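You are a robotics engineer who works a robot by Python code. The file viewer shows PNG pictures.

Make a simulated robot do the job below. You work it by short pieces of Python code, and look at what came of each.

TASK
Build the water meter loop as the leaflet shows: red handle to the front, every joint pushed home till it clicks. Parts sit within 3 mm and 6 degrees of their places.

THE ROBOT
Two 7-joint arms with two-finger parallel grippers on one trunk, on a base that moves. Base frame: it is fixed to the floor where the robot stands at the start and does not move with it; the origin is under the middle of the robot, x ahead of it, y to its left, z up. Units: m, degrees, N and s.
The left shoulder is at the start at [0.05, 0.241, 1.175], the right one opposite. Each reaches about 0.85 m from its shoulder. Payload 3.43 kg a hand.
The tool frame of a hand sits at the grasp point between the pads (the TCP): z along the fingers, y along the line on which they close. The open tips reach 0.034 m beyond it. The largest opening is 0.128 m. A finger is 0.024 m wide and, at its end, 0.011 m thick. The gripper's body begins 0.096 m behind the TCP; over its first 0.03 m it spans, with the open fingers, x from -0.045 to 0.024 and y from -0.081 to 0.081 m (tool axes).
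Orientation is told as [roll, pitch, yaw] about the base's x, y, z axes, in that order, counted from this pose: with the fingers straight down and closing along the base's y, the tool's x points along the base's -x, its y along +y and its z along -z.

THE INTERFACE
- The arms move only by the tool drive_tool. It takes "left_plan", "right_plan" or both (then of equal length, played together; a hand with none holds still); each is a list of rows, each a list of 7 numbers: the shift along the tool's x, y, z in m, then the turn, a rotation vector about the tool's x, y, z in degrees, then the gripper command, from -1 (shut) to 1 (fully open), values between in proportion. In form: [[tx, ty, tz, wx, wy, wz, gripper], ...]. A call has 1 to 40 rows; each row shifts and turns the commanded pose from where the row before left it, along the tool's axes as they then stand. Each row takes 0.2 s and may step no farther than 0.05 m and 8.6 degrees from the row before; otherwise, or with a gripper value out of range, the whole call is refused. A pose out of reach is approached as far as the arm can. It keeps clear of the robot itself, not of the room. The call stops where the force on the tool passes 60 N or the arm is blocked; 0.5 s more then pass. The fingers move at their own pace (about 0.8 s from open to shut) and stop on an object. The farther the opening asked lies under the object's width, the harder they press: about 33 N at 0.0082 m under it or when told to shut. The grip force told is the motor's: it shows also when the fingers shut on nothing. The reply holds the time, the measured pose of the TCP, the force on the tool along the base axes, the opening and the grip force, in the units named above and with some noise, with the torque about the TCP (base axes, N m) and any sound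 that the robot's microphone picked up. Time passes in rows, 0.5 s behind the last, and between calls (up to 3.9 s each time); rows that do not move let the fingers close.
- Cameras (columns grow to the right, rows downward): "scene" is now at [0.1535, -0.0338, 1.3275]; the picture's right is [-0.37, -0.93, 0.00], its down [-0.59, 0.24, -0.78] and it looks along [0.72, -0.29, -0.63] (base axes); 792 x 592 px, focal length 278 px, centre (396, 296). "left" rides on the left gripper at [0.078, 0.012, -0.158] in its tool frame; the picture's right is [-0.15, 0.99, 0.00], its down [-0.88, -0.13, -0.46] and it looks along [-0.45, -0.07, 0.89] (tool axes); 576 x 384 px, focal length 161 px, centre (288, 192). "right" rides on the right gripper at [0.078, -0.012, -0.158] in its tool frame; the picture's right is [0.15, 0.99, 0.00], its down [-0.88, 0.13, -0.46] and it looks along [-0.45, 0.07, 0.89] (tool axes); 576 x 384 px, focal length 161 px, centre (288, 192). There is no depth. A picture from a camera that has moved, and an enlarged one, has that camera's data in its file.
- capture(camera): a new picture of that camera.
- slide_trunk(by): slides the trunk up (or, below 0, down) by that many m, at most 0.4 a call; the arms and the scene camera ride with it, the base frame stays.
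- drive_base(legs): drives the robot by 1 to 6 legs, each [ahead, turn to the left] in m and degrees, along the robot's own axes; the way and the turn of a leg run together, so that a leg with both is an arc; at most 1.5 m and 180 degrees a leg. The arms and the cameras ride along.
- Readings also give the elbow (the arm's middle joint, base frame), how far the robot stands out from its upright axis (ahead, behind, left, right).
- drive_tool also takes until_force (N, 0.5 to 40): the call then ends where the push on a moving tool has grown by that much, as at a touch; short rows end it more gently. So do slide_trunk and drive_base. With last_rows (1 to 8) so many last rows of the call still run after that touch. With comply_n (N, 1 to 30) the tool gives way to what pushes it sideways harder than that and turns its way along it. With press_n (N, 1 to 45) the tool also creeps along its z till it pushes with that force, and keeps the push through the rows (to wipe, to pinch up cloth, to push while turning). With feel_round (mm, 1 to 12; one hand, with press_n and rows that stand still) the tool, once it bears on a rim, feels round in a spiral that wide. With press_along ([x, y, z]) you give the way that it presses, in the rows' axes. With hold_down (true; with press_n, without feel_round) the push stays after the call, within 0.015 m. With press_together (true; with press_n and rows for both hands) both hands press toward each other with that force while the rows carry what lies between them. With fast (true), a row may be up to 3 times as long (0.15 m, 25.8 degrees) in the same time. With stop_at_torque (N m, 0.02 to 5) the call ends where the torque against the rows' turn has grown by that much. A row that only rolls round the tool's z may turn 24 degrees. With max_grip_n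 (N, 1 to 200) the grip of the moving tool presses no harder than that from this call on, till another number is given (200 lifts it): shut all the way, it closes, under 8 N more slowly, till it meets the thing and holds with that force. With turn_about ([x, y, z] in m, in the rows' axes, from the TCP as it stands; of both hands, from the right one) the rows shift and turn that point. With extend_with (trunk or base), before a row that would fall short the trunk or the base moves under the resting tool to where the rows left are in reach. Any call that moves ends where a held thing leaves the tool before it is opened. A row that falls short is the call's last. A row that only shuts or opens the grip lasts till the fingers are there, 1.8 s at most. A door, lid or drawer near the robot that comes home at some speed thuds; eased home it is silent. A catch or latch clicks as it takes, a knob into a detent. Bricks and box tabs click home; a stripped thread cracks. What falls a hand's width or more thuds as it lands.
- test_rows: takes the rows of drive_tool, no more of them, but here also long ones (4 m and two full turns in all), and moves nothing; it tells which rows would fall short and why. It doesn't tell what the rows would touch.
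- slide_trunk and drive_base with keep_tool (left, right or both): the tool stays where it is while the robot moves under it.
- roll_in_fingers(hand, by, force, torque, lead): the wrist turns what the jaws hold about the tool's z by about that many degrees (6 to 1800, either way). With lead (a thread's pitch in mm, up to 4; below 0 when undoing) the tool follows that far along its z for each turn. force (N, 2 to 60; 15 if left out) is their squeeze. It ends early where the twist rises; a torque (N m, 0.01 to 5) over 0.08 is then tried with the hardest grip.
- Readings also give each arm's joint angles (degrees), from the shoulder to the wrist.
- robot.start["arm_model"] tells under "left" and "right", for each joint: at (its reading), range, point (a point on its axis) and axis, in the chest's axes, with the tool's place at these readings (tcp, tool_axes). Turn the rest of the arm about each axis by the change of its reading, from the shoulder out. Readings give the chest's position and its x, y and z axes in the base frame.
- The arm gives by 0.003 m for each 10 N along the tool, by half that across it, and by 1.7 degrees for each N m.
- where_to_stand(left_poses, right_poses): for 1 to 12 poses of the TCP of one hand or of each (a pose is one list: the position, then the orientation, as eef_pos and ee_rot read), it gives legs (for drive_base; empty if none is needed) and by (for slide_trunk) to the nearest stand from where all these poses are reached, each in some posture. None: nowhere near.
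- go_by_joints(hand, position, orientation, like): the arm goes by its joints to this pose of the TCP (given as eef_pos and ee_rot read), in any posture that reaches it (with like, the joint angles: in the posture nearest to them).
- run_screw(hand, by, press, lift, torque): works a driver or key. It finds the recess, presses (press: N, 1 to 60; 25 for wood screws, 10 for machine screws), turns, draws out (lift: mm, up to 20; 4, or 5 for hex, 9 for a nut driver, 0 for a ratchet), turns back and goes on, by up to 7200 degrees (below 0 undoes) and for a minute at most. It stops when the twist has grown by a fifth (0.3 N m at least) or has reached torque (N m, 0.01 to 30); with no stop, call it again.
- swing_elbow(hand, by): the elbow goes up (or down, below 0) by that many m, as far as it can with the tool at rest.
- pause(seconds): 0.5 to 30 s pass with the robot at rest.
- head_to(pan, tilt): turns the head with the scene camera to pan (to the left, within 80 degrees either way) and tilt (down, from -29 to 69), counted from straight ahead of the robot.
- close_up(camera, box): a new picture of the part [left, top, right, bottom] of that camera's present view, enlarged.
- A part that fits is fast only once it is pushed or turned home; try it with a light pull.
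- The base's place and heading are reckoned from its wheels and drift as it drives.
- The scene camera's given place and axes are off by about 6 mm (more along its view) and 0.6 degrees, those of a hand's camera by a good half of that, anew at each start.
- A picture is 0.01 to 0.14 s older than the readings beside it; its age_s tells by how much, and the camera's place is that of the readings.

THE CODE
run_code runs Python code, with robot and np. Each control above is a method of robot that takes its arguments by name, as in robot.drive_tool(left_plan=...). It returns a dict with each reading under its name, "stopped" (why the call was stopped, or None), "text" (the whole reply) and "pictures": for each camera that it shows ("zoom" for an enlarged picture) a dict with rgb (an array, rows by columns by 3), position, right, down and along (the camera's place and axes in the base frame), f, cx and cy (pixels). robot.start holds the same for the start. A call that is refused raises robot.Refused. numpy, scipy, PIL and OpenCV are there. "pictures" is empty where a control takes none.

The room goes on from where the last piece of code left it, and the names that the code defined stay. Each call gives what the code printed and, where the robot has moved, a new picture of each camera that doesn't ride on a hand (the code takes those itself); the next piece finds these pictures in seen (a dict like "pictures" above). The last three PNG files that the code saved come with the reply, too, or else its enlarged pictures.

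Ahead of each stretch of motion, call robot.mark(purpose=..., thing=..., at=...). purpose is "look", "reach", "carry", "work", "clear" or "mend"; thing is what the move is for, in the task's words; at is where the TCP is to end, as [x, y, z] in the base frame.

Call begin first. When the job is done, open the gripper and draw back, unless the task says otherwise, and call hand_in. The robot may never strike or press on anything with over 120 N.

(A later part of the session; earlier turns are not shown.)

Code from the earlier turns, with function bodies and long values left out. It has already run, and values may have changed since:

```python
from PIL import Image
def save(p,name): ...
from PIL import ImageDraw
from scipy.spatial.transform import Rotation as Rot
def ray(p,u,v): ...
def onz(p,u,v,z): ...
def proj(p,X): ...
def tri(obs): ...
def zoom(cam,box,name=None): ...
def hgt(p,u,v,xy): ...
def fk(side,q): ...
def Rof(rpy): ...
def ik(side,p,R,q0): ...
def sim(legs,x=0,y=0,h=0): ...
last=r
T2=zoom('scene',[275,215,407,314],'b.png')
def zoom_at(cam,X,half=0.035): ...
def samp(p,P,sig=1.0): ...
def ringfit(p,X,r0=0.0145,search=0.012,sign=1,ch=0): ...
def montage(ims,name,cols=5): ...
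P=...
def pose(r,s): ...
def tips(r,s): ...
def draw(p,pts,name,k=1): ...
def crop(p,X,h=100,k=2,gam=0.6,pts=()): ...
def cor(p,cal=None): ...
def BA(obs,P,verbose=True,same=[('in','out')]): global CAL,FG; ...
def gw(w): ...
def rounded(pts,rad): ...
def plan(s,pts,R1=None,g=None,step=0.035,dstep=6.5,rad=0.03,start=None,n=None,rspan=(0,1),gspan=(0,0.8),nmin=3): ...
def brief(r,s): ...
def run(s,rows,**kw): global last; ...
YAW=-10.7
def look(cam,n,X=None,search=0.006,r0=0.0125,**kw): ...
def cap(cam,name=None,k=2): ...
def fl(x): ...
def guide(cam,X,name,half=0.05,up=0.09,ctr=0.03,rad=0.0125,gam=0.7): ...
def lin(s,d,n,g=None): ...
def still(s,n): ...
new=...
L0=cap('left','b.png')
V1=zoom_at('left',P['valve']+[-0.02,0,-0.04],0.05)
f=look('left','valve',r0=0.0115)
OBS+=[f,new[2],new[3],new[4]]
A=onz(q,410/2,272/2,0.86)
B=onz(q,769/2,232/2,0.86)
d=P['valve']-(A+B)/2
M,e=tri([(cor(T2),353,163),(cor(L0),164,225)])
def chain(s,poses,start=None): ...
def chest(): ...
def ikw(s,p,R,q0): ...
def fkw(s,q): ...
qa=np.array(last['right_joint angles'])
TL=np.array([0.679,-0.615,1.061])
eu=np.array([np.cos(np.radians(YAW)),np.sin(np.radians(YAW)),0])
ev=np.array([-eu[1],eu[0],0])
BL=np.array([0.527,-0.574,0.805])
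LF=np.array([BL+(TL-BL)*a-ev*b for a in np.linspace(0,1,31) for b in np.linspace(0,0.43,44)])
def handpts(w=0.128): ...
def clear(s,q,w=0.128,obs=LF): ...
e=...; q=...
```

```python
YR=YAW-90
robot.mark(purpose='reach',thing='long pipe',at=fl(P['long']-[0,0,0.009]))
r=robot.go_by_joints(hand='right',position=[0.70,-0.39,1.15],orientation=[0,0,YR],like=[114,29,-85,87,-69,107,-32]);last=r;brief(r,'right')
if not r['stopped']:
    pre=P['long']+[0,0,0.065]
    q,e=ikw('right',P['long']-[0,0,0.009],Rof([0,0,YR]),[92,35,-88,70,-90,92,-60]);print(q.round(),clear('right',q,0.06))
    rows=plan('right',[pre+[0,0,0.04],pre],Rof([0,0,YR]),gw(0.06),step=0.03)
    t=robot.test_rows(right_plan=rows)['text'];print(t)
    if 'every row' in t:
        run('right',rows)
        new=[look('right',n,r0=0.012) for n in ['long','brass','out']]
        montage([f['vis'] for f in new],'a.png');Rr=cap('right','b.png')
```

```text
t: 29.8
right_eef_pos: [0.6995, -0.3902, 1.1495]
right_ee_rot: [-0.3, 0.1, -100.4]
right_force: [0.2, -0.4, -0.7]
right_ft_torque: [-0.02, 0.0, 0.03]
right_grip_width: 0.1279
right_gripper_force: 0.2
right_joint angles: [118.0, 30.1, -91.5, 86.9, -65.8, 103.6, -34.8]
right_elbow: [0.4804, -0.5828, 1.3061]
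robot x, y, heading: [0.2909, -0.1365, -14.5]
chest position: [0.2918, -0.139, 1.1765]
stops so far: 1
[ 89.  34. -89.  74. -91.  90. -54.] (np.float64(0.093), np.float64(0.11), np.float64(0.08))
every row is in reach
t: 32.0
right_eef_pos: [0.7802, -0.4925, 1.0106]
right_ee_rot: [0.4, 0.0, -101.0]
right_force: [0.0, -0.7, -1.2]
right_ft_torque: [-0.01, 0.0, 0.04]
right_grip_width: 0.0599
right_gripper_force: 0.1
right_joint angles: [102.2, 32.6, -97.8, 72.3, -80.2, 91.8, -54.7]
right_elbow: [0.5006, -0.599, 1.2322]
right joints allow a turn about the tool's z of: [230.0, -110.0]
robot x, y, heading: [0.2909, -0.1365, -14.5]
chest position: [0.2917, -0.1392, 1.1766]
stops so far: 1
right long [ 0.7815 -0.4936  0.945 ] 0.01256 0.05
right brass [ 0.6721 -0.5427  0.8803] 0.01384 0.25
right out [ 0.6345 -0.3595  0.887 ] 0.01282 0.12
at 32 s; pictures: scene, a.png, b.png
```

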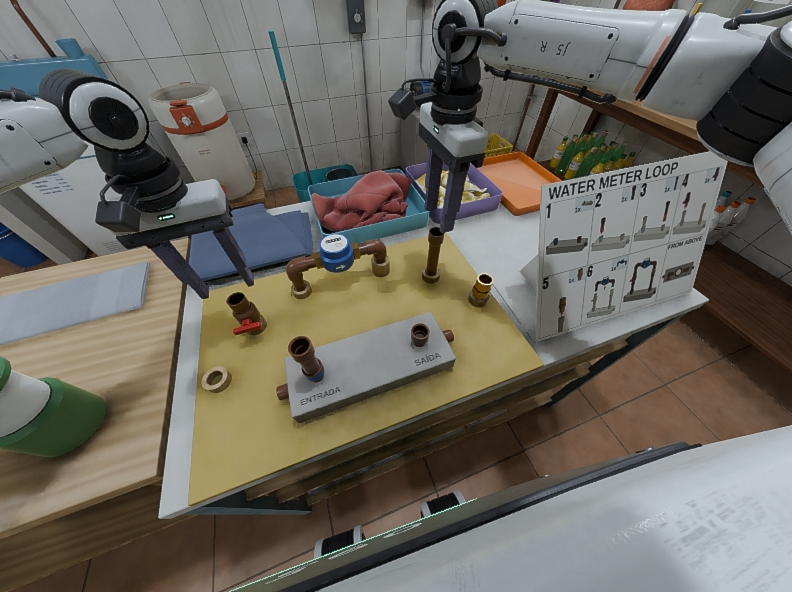

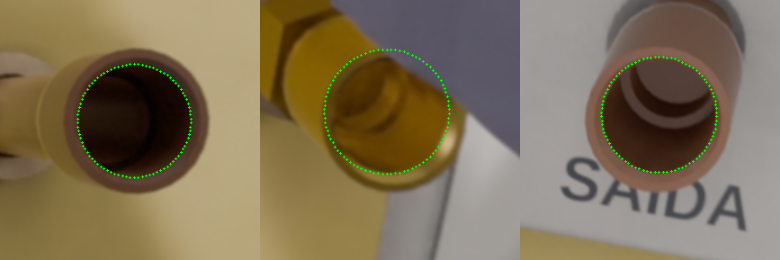

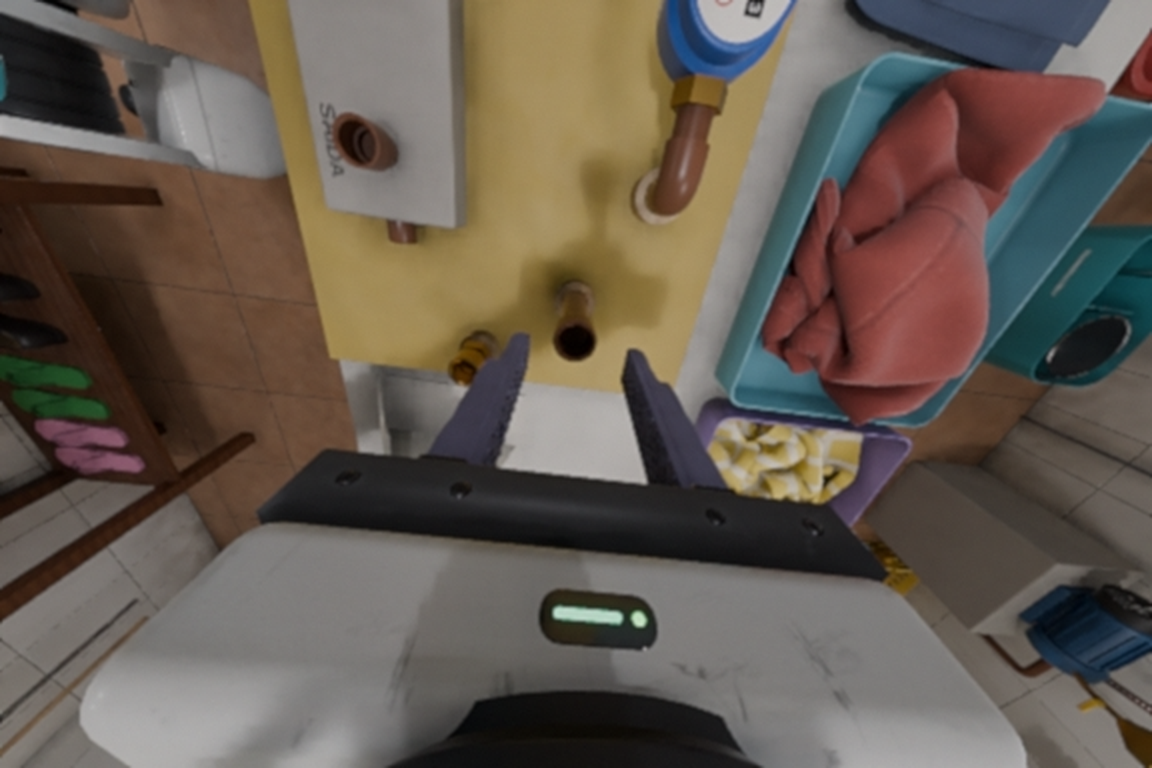

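```python
OBS+=[new[0],new[2]];BA(OBS,P)
f=look('right','long',r0=0.012);gl=f['c']
a=zoom('scene',[535,150,730,260],'a.png');b=zoom('scene',[535,245,700,345],'b.png')
```

```text
resid right valve [ 0.6 -0.6]
  resid left out [-0.1  1.1]
cost 12.9 finger [-0.0005 -0.0004  0.0009  0.    ]
scene [-8.4 -4.5  4.2] [ 0.04 -0.01  0.26]
left [-0.4 -1.2 -0.6] [0.25 0.14 0.  ]
right [ 1.1 -1.6 -2.9] [-0.1  -0.28  0.1 ]
brass [ 0.6696 -0.5447  0.8793] [0.8 0.8 1.7]
in [ 0.6675 -0.1718  0.886 ] [0.5 0.5 1.1]
long [ 0.7812 -0.4939  0.9446] [0.5 0.6 1.4]
out [ 0.6325 -0.3585  0.886 ] [0.5 0.6 1.1]
short [ 0.7686 -0.0123  0.8998] [0.7 0.5 1.3]
short_top [ 0.6669 -0.1716  0.9566] [1.  0.7 1.4]
valve [ 0.8531 -0.0993  0.9047] [0.8 0.5 1.4]
right long [ 0.7812 -0.494   0.9446] 0.01266 0.04
at 32 s; pictures: a.png, b.png
```

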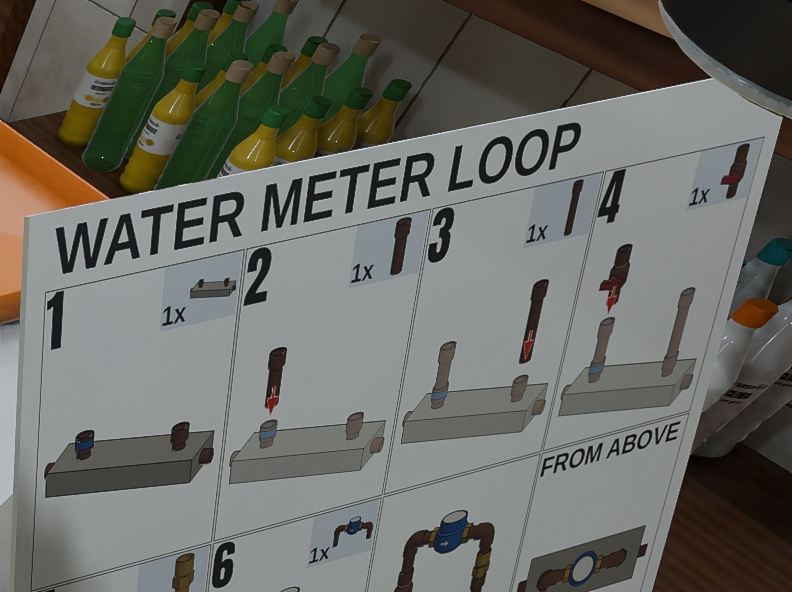

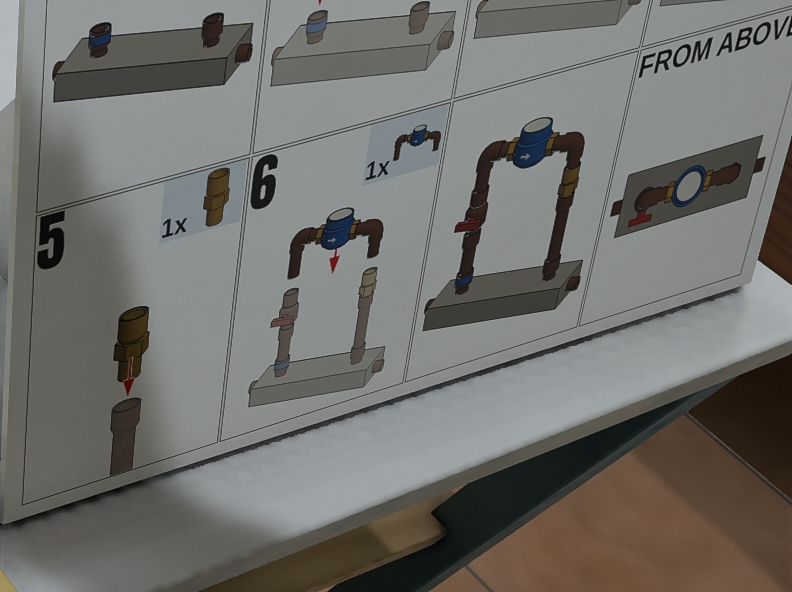

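```python
g=P['long']+[0,0,-0.009]
rows=plan('right',[g],Rof([0,0,YR]),gw(0.05),step=0.02)+[[0,0,0,0,0,0,-1]]
r=run('right',rows)
if not r['stopped'] and 0.028<r['right_grip_width']<0.034:
    p,R=pose(last,'right');zg=p[2]
    tgt=np.r_[P['out'][:2],zg+0.092]
    robot.mark(purpose='carry',thing='long pipe',at=fl(np.r_[P['out'][:2],zg+0.056]))
    rows=plan('right',[np.r_[p[:2],zg+0.108],np.r_[tgt[:2],zg+0.11],tgt],Rof([0,0,YR]),step=0.025,rad=0.05)
    r=run('right',rows)
    Z=[guide(c,P['out'],c+'.png') for c in ['scene','left','right']]
```

```text
t: 34.3
right_eef_pos: [0.7811, -0.4964, 0.9354]
right_ee_rot: [-0.2, -0.1, -100.8]
right_force: [-0.4, 0.4, 0.0]
right_ft_torque: [-0.02, -0.01, 0.02]
right_grip_width: 0.0311
right_gripper_force: 32.8
right_joint angles: [96.3, 32.9, -101.7, 72.8, -82.3, 83.9, -54.9]
right_elbow: [0.5011, -0.6006, 1.2041]
right joints allow a turn about the tool's z of: [230.0, -110.0]
robot x, y, heading: [0.2909, -0.1365, -14.5]
chest position: [0.2917, -0.1391, 1.1757]
stops so far: 1
t: 37.8
right_eef_pos: [0.6328, -0.3581, 1.0271]
right_ee_rot: [0.1, -0.1, -100.4]
right_force: [0.1, -0.6, -0.3]
right_ft_torque: [0.01, -0.01, -0.02]
right_grip_width: 0.0311
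right_gripper_force: 32.6
right_joint angles: [108.8, 37.0, -94.8, 114.3, -73.8, 90.0, -17.6]
right_elbow: [0.475, -0.6143, 1.258]
right joints allow a turn about the tool's z of: [210.0, -150.0]
robot x, y, heading: [0.2909, -0.1365, -14.5]
chest position: [0.2916, -0.1391, 1.1758]
stops so far: 1
at 38 s; pictures: scene, scene.png, left.png, right.png
```

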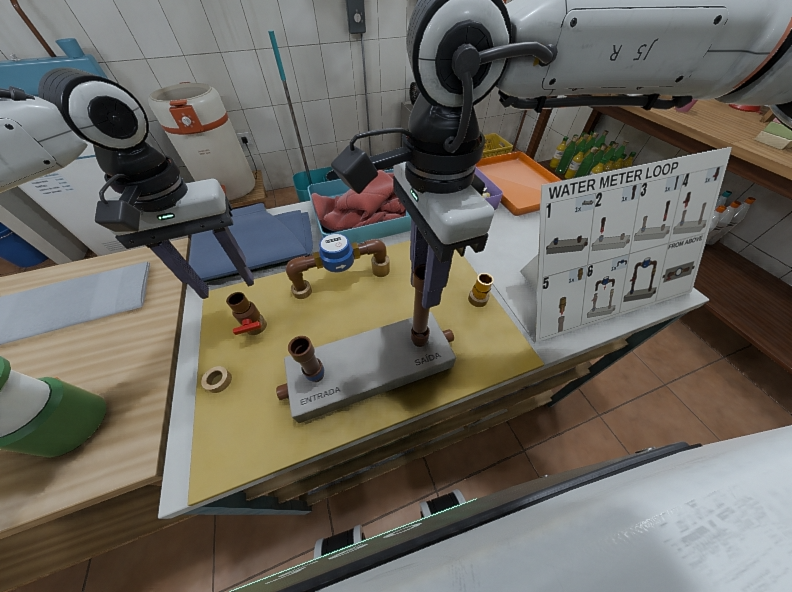

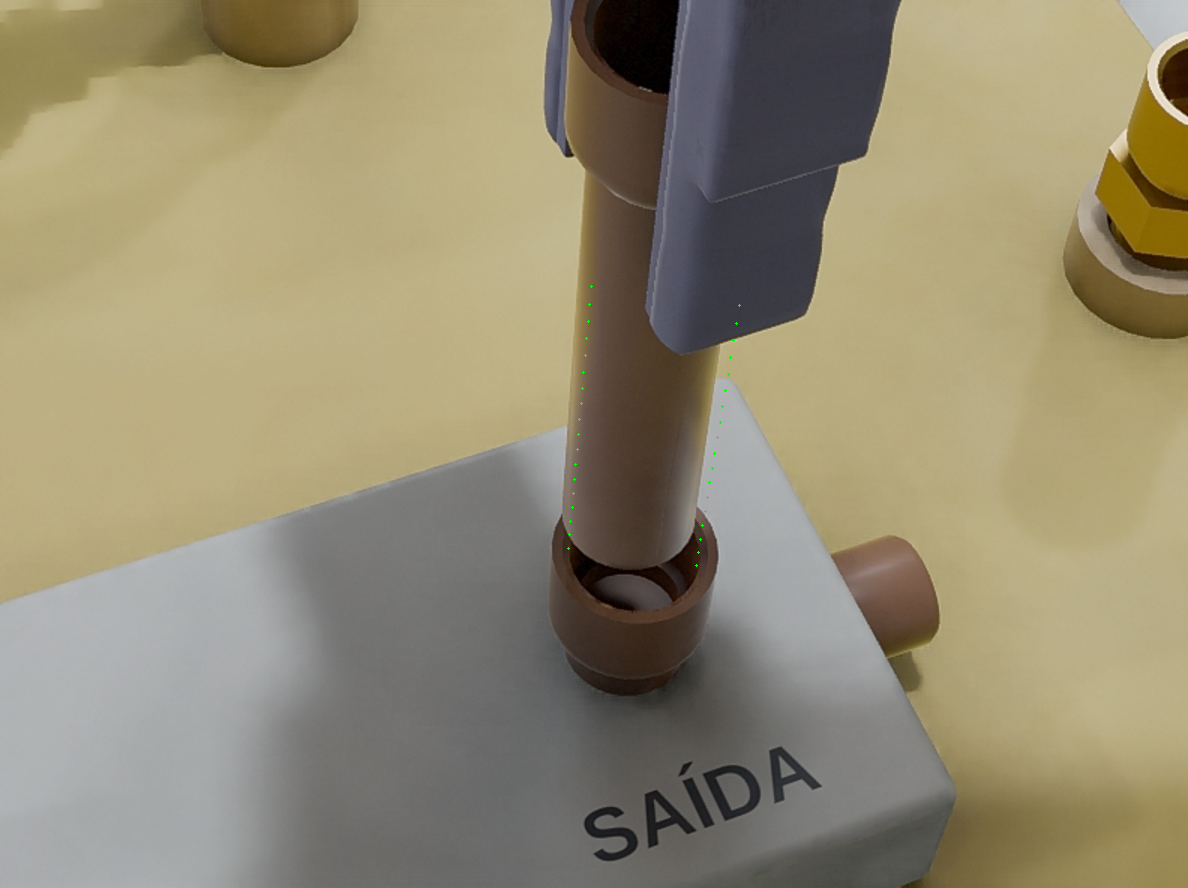

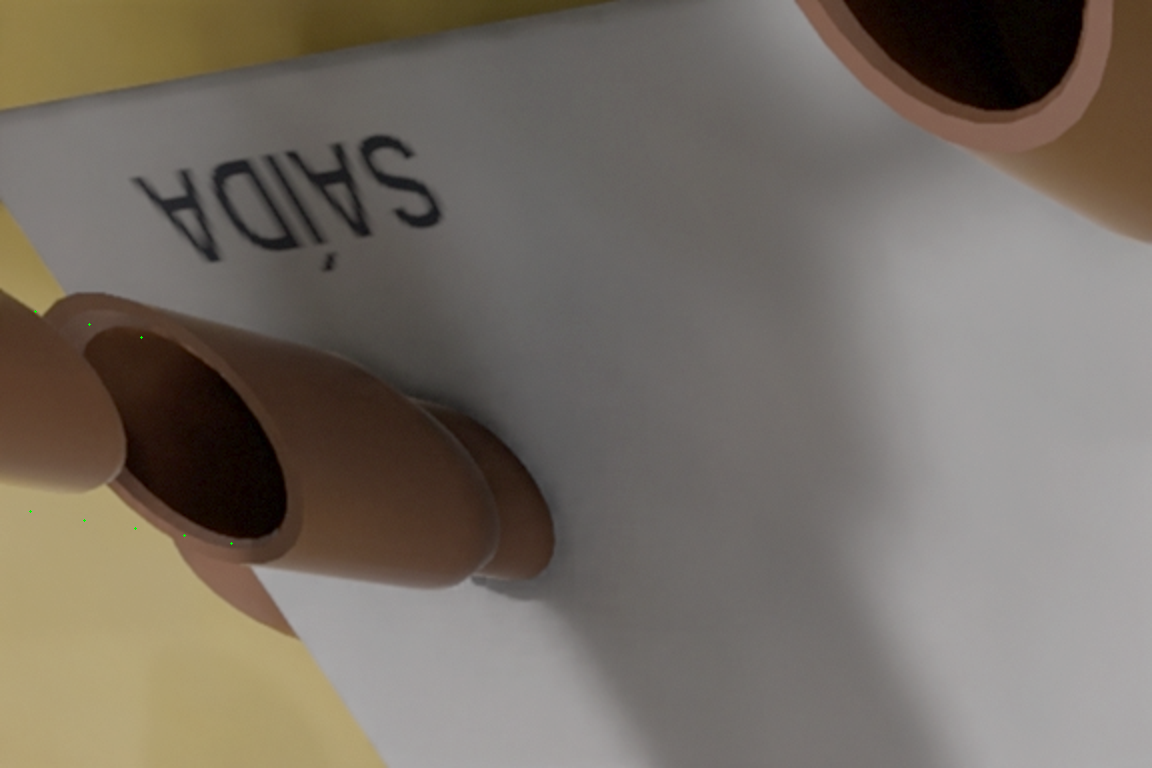

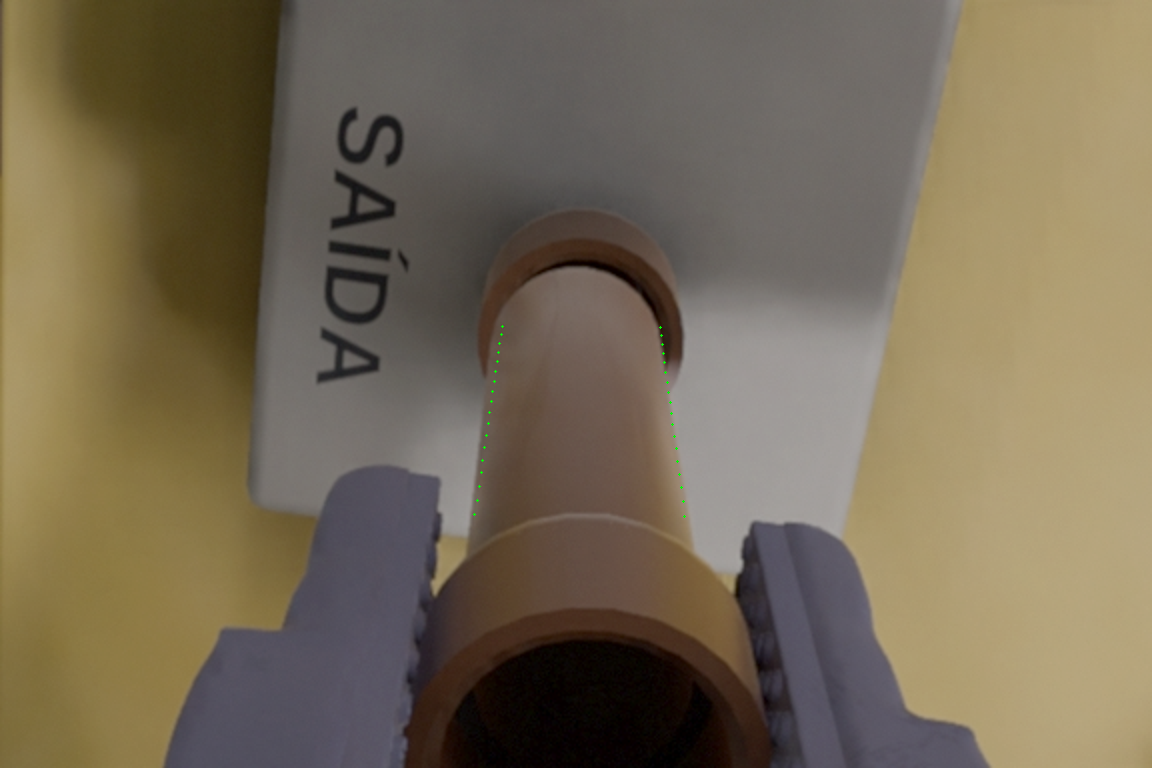

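```python
robot.mark(purpose='work',thing='long pipe',at=fl(np.r_[P['out'][:2],zg+0.056]))
rows=lin('right',[0.0006,-0.0024,-0.007],2)+lin('right',[0,0,-0.034],8)
r=run('right',rows,until_force=12)
Z=[guide(c,P['out'],c+'.png') for c in ['scene']]
```

```text
t: 40.6
right_eef_pos: [0.6325, -0.3613, 0.992]
right_ee_rot: [0.3, -0.2, -100.4]
right_force: [-1.3, -4.0, 1.3]
right_ft_torque: [0.01, -0.08, 0.05]
right_grip_width: 0.0311
right_gripper_force: 32.9
right_joint angles: [106.1, 37.5, -98.3, 116.2, -78.2, 86.1, -17.0]
right_elbow: [0.4754, -0.6151, 1.244]
right joints allow a turn about the tool's z of: [190.0, -150.0]
robot x, y, heading: [0.2909, -0.1365, -14.5]
chest position: [0.2915, -0.1394, 1.1758]
heard: snap
stops so far: 1
stopped in row 10 (right hand): the force on the tool changed by as much as was asked; the commanded pose now lies on the row's line, as far along as the tool got
at 41 s; pictures: scene, scene.png
```

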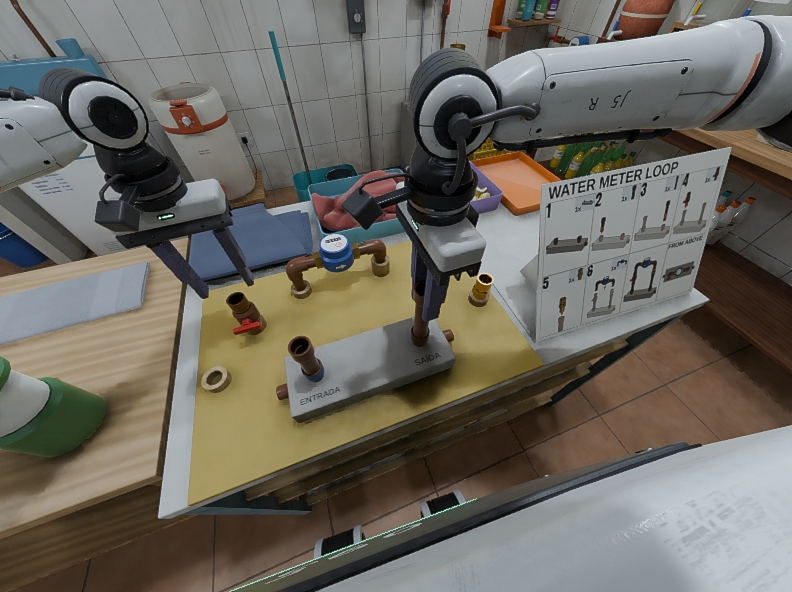

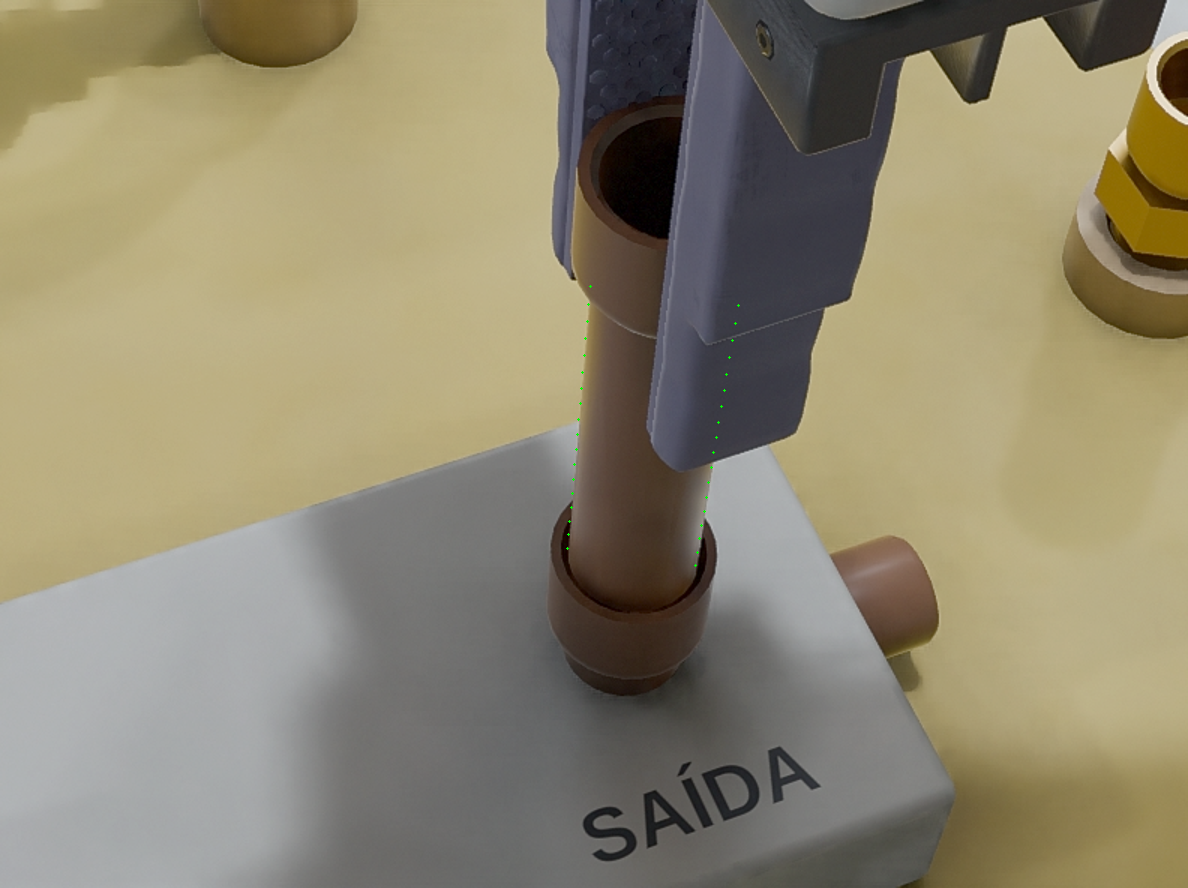

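```python
r=run('right',lin('right',[0,-0.0005,0.002],2)+still('right',3))
def lean(a,b=0): return Rot.from_rotvec(-ev*np.radians(b)).as_matrix()@Rot.from_rotvec(-eu*np.radians(a)).as_matrix()@Rof([0,0,YR])
for a in (0,12,18,25):
    R=lean(a)
    for X in (P['brass']-[0,0,0.008],P['brass']+[0,0,0.06],P['brass']+[0,0,0.13],np.r_[P['out'][:2],1.08]):
        q,e=ikw('right',X-R[:,2]*0.018,R,[103,40,-103,95,-78,90,-40]);print(a,R[:,2].round(2),X,q.round(),round(e,2),fl(clear('right',q,0.06)))
def rings(cam,X,lst,name,half=0.05):
    z=zoom_at(cam,X-[0,0,0.03],half);q=cor(z);k=2 if cam!='scene' else 1.5
    im=Image.fromarray((255*(z['rgb']/255.)**0.7).astype('uint8'));im=im.resize((int(im.width*k),int(im.height*k)),Image.BICUBIC);d=ImageDraw.Draw(im)
    for dz,rad in lst:
        for t in np.linspace(0,2*np.pi,40):
            u,w=proj(q,X+[rad*np.cos(t),rad*np.sin(t),dz])*k;d.ellipse([u-1,w-1,u+1,w+1],fill=(0,255,0))
    im.save(name)
rings('scene',P['brass'],[(0.001,0.0162),(-0.027,0.0162)],'a.png');rings('scene',P['valve'],[(0.001,0.0162),(-0.027,0.0162)],'b.png')
```

```text
t: 41.6
right_eef_pos: [0.6326, -0.3614, 0.992]
right_ee_rot: [0.2, -0.1, -100.4]
right_force: [-2.4, -4.4, -3.1]
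right_mean force: [-1.54, -3.05, -3.38]
right_ft_torque: [-0.2, -0.14, -0.03]
right_grip_width: 0.0311
right_gripper_force: 32.3
right_joint angles: [106.0, 37.6, -98.3, 116.1, -78.1, 86.0, -17.1]
right_elbow: [0.4728, -0.617, 1.2448]
right joints allow a turn about the tool's z of: [210.0, -150.0]
robot x, y, heading: [0.2909, -0.1365, -14.5]
chest position: [0.2916, -0.1395, 1.1758]
stops so far: 1
0 [ 0.  0. -1.] [ 0.6696 -0.5447  0.8713] [  96.   55. -108.   99.  -88.   77.  -50.] 0.0 [0.019, 0.017, 0.041]
0 [ 0.  0. -1.] [ 0.6696 -0.5447  0.9393] [ 103.   56. -104.  100.  -83.   86.  -51.] 0.0 [0.024, 0.035, 0.095]
0 [ 0.  0. -1.] [ 0.6696 -0.5447  1.0093] [ 109.   55. -100.   98.  -78.   94.  -52.] 0.0 [0.056, 0.086, 0.156]
0 [ 0.  0. -1.] [ 0.6325 -0.3585  1.08  ] [118.  36. -93. 109. -64.  95. -21.] 0.0 [0.233, 0.271, 0.255]
12 [-0.04 -0.2  -0.98] [ 0.6696 -0.5447  0.8713] [  98.   48. -112.  101.  -95.   83.  -41.] 0.0 [0.044, 0.051, 0.072]
12 [-0.04 -0.2  -0.98] [ 0.6696 -0.5447  0.9393] [ 105.   49. -108.  102.  -90.   91.  -42.] 0.0 [0.047, 0.063, 0.114]
12 [-0.04 -0.2  -0.98] [ 0.6696 -0.5447  1.0093] [ 112.   48. -104.  100.  -84.   99.  -45.] 0.0 [0.054, 0.104, 0.167]
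12 [-0.04 -0.2  -0.98] [ 0.6325 -0.3585  1.08  ] [120.  26. -97. 105. -66. 102. -17.] 0.0 [0.23, 0.296, 0.266]
18 [-0.06 -0.3  -0.95] [ 0.6696 -0.5447  0.8713] [  99.   44. -114.  101.  -98.   86.  -36.] 0.0 [0.057, 0.068, 0.084]
18 [-0.06 -0.3  -0.95] [ 0.6696 -0.5447  0.9393] [ 106.   45. -110.  102.  -92.   93.  -39.] 0.0 [0.045, 0.077, 0.122]
18 [-0.06 -0.3  -0.95] [ 0.6696 -0.5447  1.0093] [ 113.   45. -106.  101.  -86.  101.  -42.] 0.0 [0.053, 0.113, 0.171]
18 [-0.06 -0.3  -0.95] [ 0.6325 -0.3585  1.08  ] [121.  22. -98. 103. -66. 105. -16.] 0.0 [0.229, 0.308, 0.271]
25 [-0.08 -0.42 -0.91] [ 0.6696 -0.5447  0.8713] [  99.   39. -116.  101. -100.   90.  -32.] 0.0 [0.06, 0.087, 0.095]
25 [-0.08 -0.42 -0.91] [ 0.6696 -0.5447  0.9393] [ 106.   40. -113.  102.  -94.   97.  -35.] 0.0 [0.044, 0.093, 0.13]
25 [-0.08 -0.42 -0.91] [ 0.6696 -0.5447  1.0093] [ 113.   40. -109.  101.  -89.  103.  -38.] 0.0 [0.053, 0.123, 0.175]
25 [-0.08 -0.42 -0.91] [ 0.6325 -0.3585  1.08  ] [ 122.   16. -100.  101.  -66.  108.  -14.] 0.0 [0.229, 0.32, 0.277]
at 42 s; pictures: scene, a.png, b.png
```

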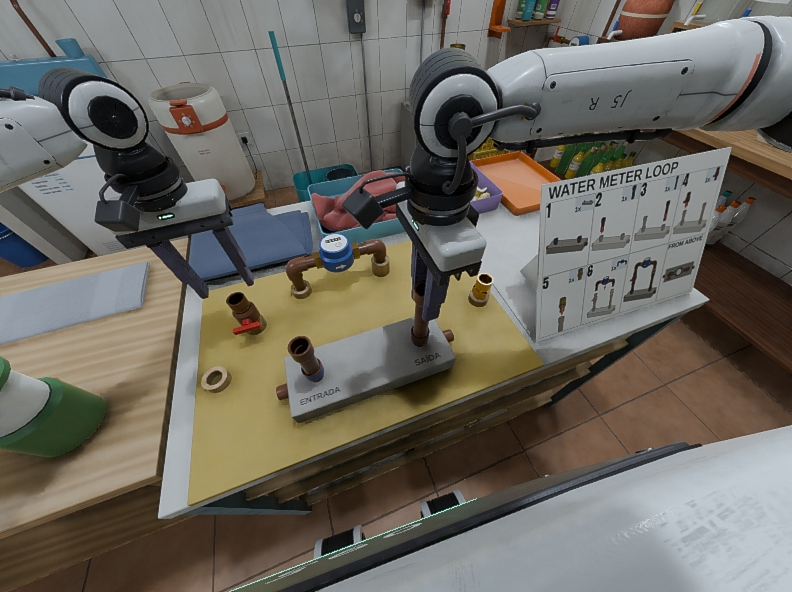

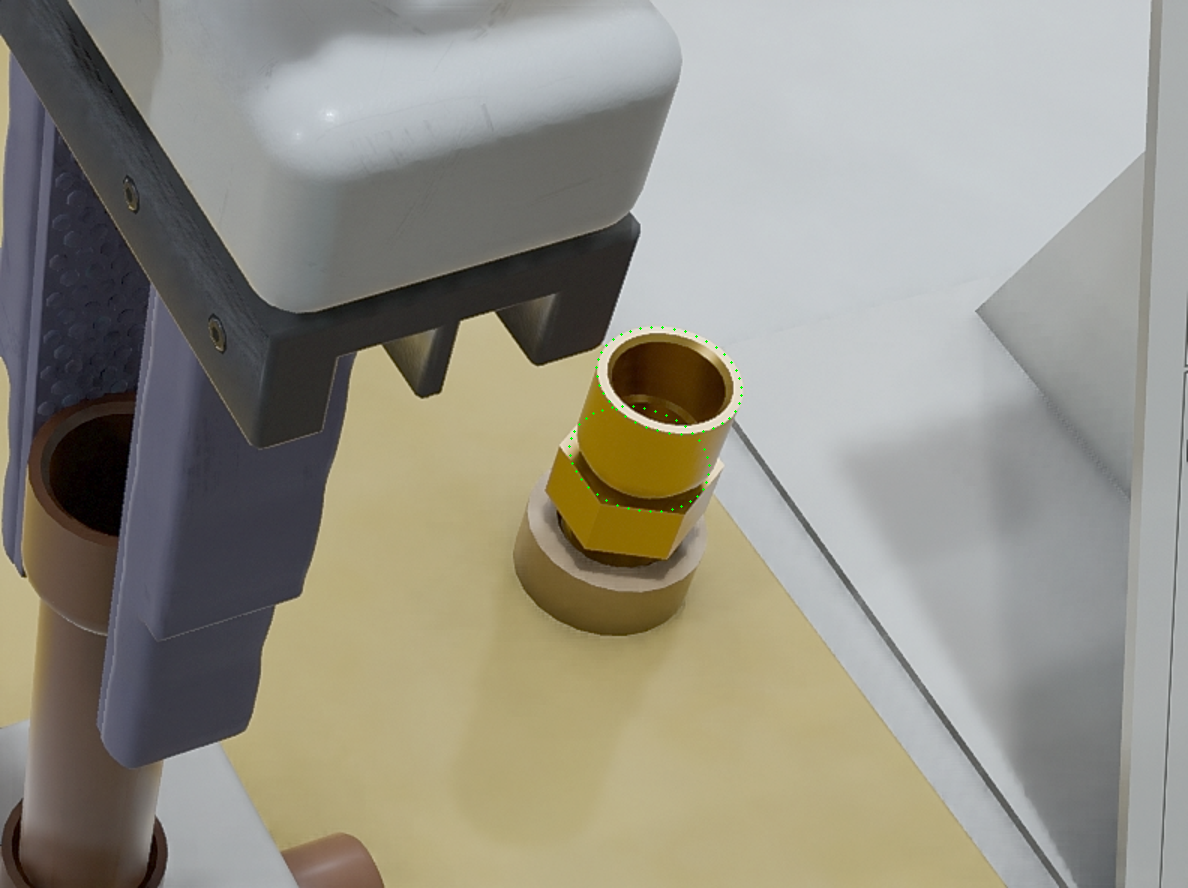

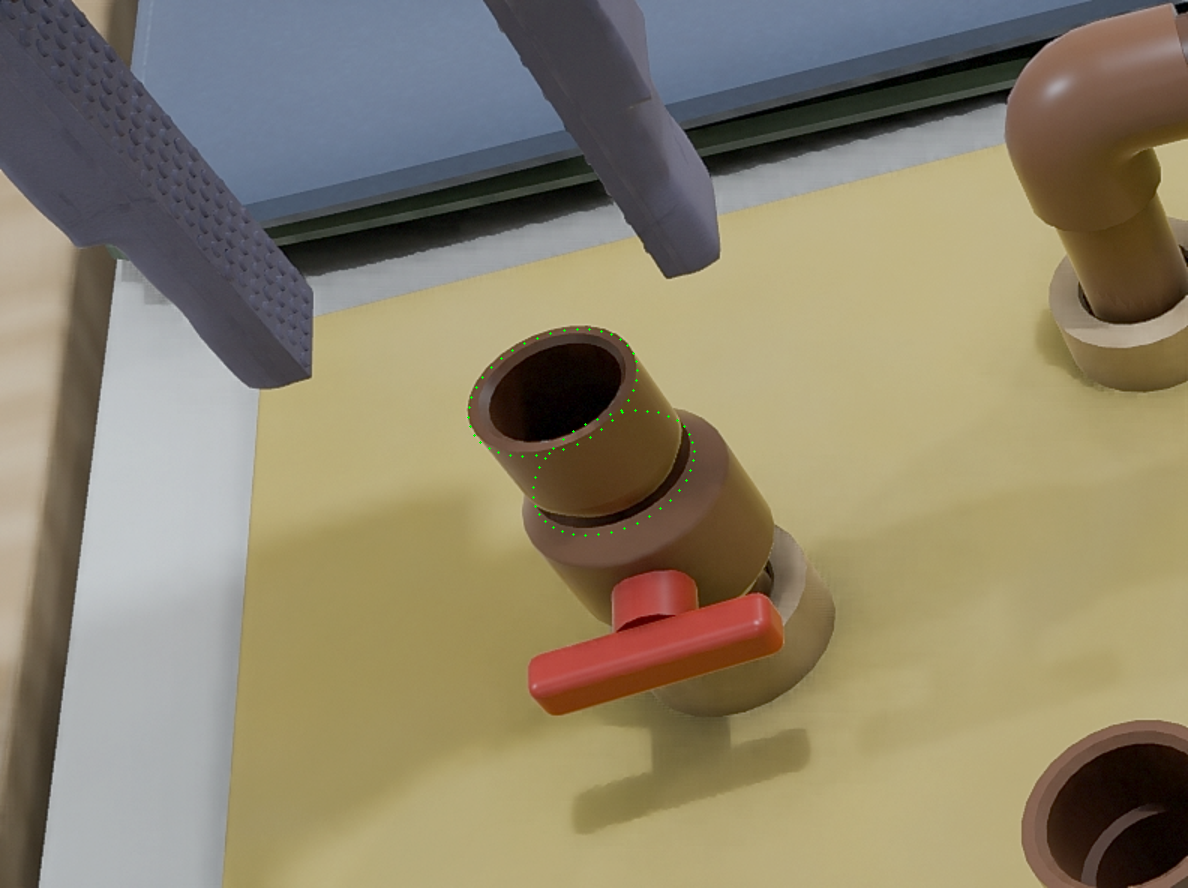

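```python
def cyl(X,z0,z1,rad=0.0165): return np.array([[X[0]+rad*np.cos(t),X[1]+rad*np.sin(t),z] for t in np.linspace(0,6.28,12) for z in np.arange(z1,z0,-0.01)])
def densehand(w):
    H=[handpts(w)]
    H.append(np.array([[x,y,z] for x in np.linspace(0.055,0.108,5) for y in np.linspace(-0.042,0.042,8) for z in(-0.146,-0.17,-0.195)]))
    H.append(np.array([[x,y,-0.096] for x in np.linspace(-0.045,0.024,6) for y in np.linspace(-0.081,0.081,12)]))
    return np.vstack(H)
def sweep(s,rows,obs,w=0.06):
    p,R=pose(last,s);out=[];Hd=densehand(w)
    for r_ in rows:
        p=p+R@r_[:3];R=R@Rot.from_rotvec(r_[3:6],degrees=True).as_matrix();H=p+Hd@R.T
        out.append([np.linalg.norm(H[:,None]-o[None],axis=2).min() for o in obs])
    return np.array(out).min(0)
RB=lean(14);gb=P['brass']-[0,0,0.017]-RB[:,2]*0.012
pre=gb-RB[:,2]*0.07
p,R=pose(last,'right')
robot.mark(purpose='clear',thing='long pipe',at=fl(p+[0,0,0.07]))
r=run('right',[[0,0,0,0,0,0,gw(0.06)]])
rows=plan('right',[np.r_[p[:2],1.075],pre-RB[:,2]*0.10,pre],RB,rad=0.028,step=0.028,rspan=(0.2,0.7))
c=sweep('right',rows[5:],[LF,cyl(P['out'],0.85,1.002),cyl(P['in'],0.85,0.958)]);t=robot.test_rows(right_plan=rows)['text'];print(len(rows),c,t)
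if c.min()>0.018 and 'every row' in t:
    robot.mark(purpose='reach',thing='brass piece',at=fl(gb))
    run('right',rows)
    P['long_top']=np.r_[P['out'][:2],1.001]
    new=[look('right','brass',r0=0.0115),look('scene','brass',r0=0.0115),look('scene','long_top',r0=0.012),look('left','valve',r0=0.0115),look('scene','short_top',r0=0.012)]
    montage([f['vis'] for f in new],'a.png');Rr=cap('right','b.png')
```

```text
t: 42.8
right_eef_pos: [0.6324, -0.3615, 0.992]
right_ee_rot: [0.3, 0.0, -100.4]
right_force: [0.0, -0.2, 0.0]
right_mean force: [-0.18, -0.12, 0.44]
right_ft_torque: [0.03, 0.03, 0.01]
right_grip_width: 0.0601
right_gripper_force: 0.0
right_joint angles: [106.0, 37.8, -98.2, 116.3, -78.2, 86.0, -17.1]
right_elbow: [0.4728, -0.617, 1.2448]
right joints allow a turn about the tool's z of: [190.0, -150.0]
robot x, y, heading: [0.2909, -0.1365, -14.5]
chest position: [0.2917, -0.1391, 1.1759]
stops so far: 1
14 [0.094  0.004  0.1594] every row is in reach
at 43 s; pictures: scene
```

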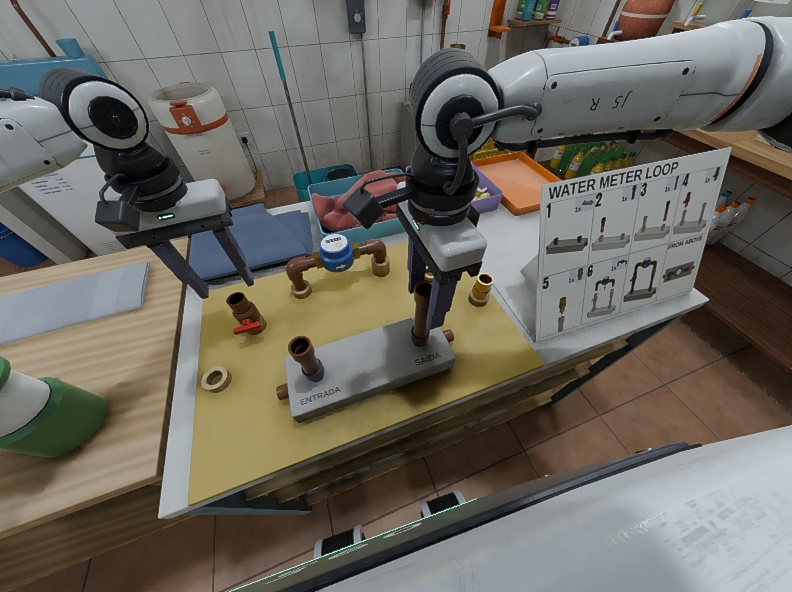

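```python
p,R=pose(last,'right')
rows=plan('right',[np.r_[p[:2],1.085],pre-RB[:,2]*0.135,pre],RB,rad=0.028,step=0.03,rspan=(0.25,0.7))
obs=[LF,cyl(P['out'],0.85,1.002),cyl(P['in'],0.85,0.958)]
def sweep(s,rows,obs,w=0.06):
    p,R=pose(last,s);out=[];Hd=densehand(w)
    for r_ in rows:
        p=p+R@r_[:3];R=R@Rot.from_rotvec(r_[3:6],degrees=True).as_matrix();H=p+Hd@R.T
        out.append([*p,*[np.linalg.norm(H[:,None]-o[None],axis=2).min() for o in obs]])
    return np.array(out)
c=sweep('right',rows,obs);t=robot.test_rows(right_plan=rows)['text'];print(c.round(3),t)
if c[3:,3:].min()>0.02 and 'every row' in t:
    robot.mark(purpose='reach',thing='brass piece',at=fl(gb))
    run('right',rows)
    P['long_top']=np.r_[P['out'][:2],1.001]
    new=[look('right','brass',r0=0.0115),look('scene','brass',r0=0.0115),look('scene','long_top',r0=0.012),look('left','valve',r0=0.0115),look('scene','short_top',r0=0.012)]
    montage([f['vis'] for f in new],'a.png');Rr=cap('right','b.png')
```

```text
[[ 0.632 -0.362  1.002  0.2    0.031  0.17 ]
 [ 0.632 -0.362  1.021  0.204  0.031  0.172]
 [ 0.632 -0.362  1.05   0.214  0.034  0.18 ]
 [ 0.635 -0.368  1.078  0.221  0.049  0.195]
 [ 0.644 -0.394  1.082  0.196  0.049  0.217]
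 [ 0.654 -0.422  1.079  0.169  0.055  0.239]
 [ 0.664 -0.449  1.077  0.142  0.071  0.262]
 [ 0.673 -0.476  1.073  0.118  0.093  0.277]
 [ 0.678 -0.497  1.055  0.101  0.11   0.266]
 [ 0.677 -0.504  1.027  0.088  0.111  0.246]
 [ 0.676 -0.511  0.998  0.077  0.107  0.232]
 [ 0.675 -0.518  0.97   0.068  0.079  0.221]
 [ 0.674 -0.523  0.951  0.064  0.061  0.215]
 [ 0.673 -0.525  0.942  0.063  0.052  0.213]] every row is in reach
t: 46.0
right_eef_pos: [0.6724, -0.5249, 0.9433]
right_ee_rot: [-0.2, -13.8, -100.9]
right_force: [-0.6, 0.6, -0.1]
right_ft_torque: [0.01, 0.0, 0.03]
right_grip_width: 0.0601
right_gripper_force: 0.1
right_joint angles: [101.9, 45.8, -106.3, 102.4, -92.0, 91.7, -38.5]
right_elbow: [0.4442, -0.646, 1.2172]
right joints allow a turn about the tool's z of: [210.0, -130.0]
robot x, y, heading: [0.2909, -0.1365, -14.5]
chest position: [0.2917, -0.1391, 1.176]
stops so far: 1
right brass [ 0.6695 -0.5435  0.8793] 0.01303 0.1
scene brass [ 0.6733 -0.5425  0.8793] 0.00972 0.48
scene long_top [ 0.6329 -0.359   1.001 ] 0.01263 0.05
left valve [ 0.853  -0.099   0.9047] 0.01255 0.04
scene short_top [ 0.6672 -0.1716  0.9566] 0.0126 0.04
at 46 s; pictures: scene, a.png, b.png
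```

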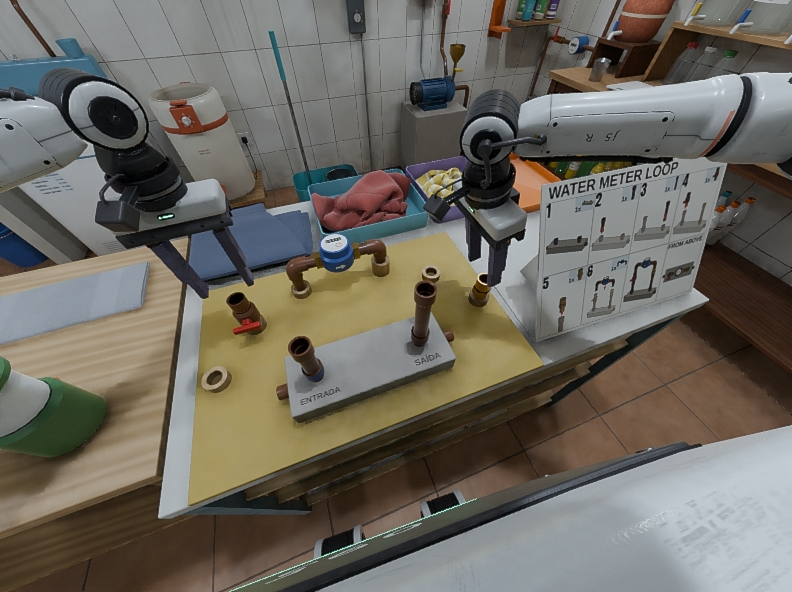

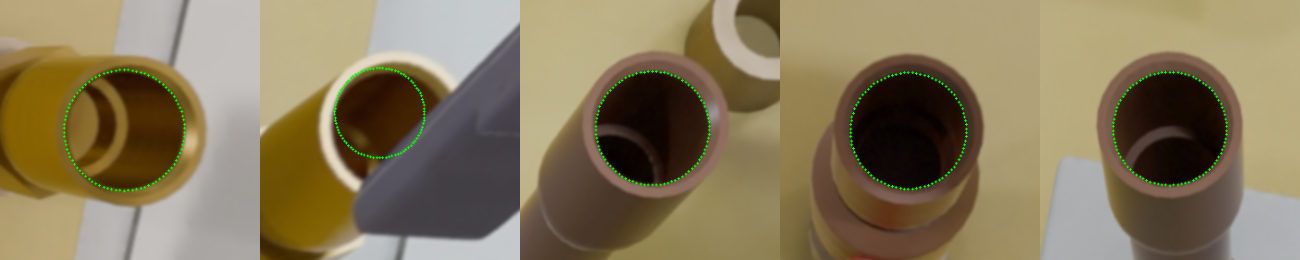

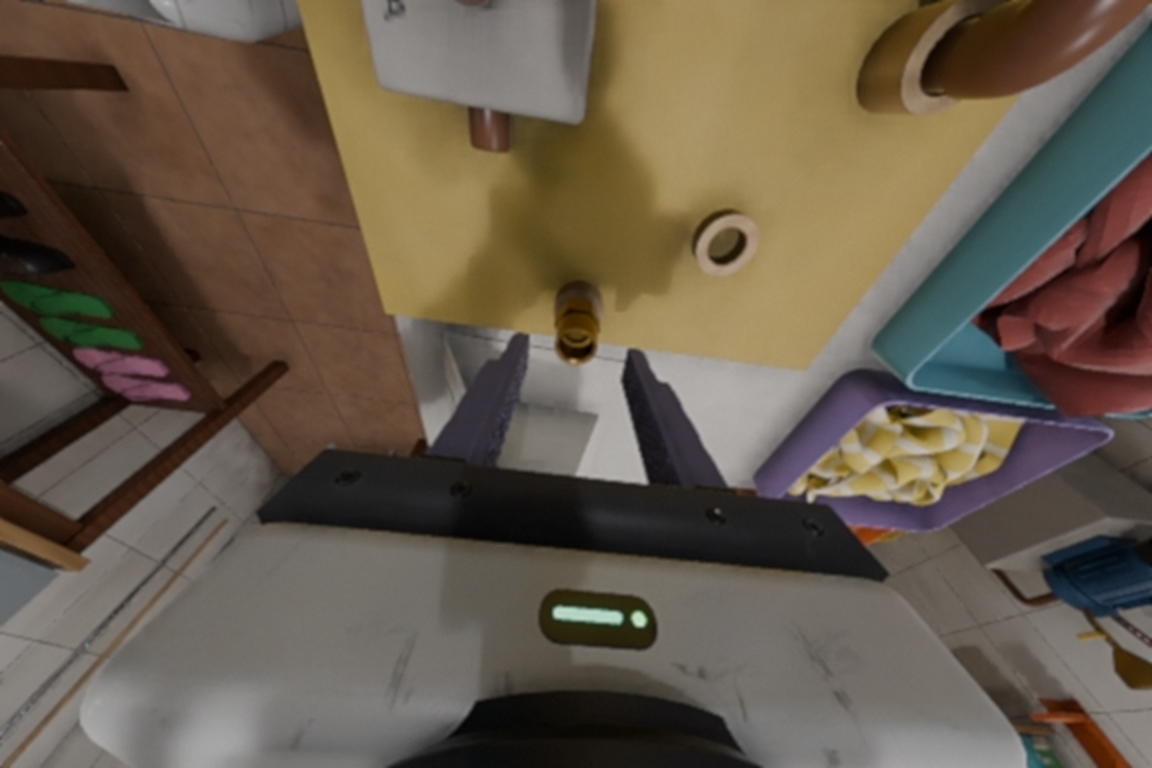

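```python
g=P['valve']+[0,0,0.009]
robot.mark(purpose='reach',thing='valve with the red handle',at=fl(g))
rows=plan('left',[g],Rof([0,0,YAW]),gw(0.05),step=0.02)+[[0,0,0,0,0,0,-1]]
r=run('left',rows)
if not r['stopped'] and 0.028<r['left_grip_width']<0.034:
    p,R=pose(last,'left');zg=p[2];off=p-P['valve'];off=R[:,0]*(off[:2]@R[:2,0]);print(off)
    tgt=np.r_[(P['short_top']+off)[:2],zg+0.162]
    robot.mark(purpose='carry',thing='valve with the red handle',at=fl(np.r_[tgt[:2],zg+0.127]))
    rows=plan('left',[np.r_[p[:2],zg+0.178],np.r_[tgt[:2],zg+0.18],tgt],R,step=0.028,rad=0.08)
    r=run('left',rows)
    Z=[guide(c,P['short_top'],c+'.png') for c in ['scene','left']]
```

```text
t: 48.4
left_eef_pos: [0.8532, -0.0993, 0.9149]
left_ee_rot: [0.2, 0.2, -10.8]
left_force: [0.5, -0.3, -0.3]
left_ft_torque: [0.04, 0.01, 0.01]
left_grip_width: 0.0312
left_gripper_force: 32.4
left_joint angles: [87.8, 33.0, -91.5, 81.7, 88.6, -87.3, 52.6]
left_elbow: [0.6991, 0.1575, 1.1658]
left joints allow a turn about the tool's z of: [220.0, -120.0]
robot x, y, heading: [0.2909, -0.1365, -14.5]
chest position: [0.2917, -0.1391, 1.176]
stops so far: 1
[ 0.0001 -0.     -0.    ]
t: 51.9
left_eef_pos: [0.6682, -0.1697, 1.0741]
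left_ee_rot: [0.2, 0.3, -10.8]
left_force: [1.1, 0.5, -0.7]
left_ft_torque: [0.01, 0.0, 0.0]
left_grip_width: 0.0312
left_gripper_force: 32.8
left_joint angles: [105.8, 25.8, -82.4, 108.2, 108.4, -99.0, 88.7]
left_elbow: [0.696, 0.1244, 1.2553]
left joints allow a turn about the tool's z of: [260.0, -120.0]
robot x, y, heading: [0.2909, -0.1365, -14.5]
chest position: [0.2918, -0.1391, 1.176]
stops so far: 1
at 52 s; pictures: scene, scene.png, left.png
```

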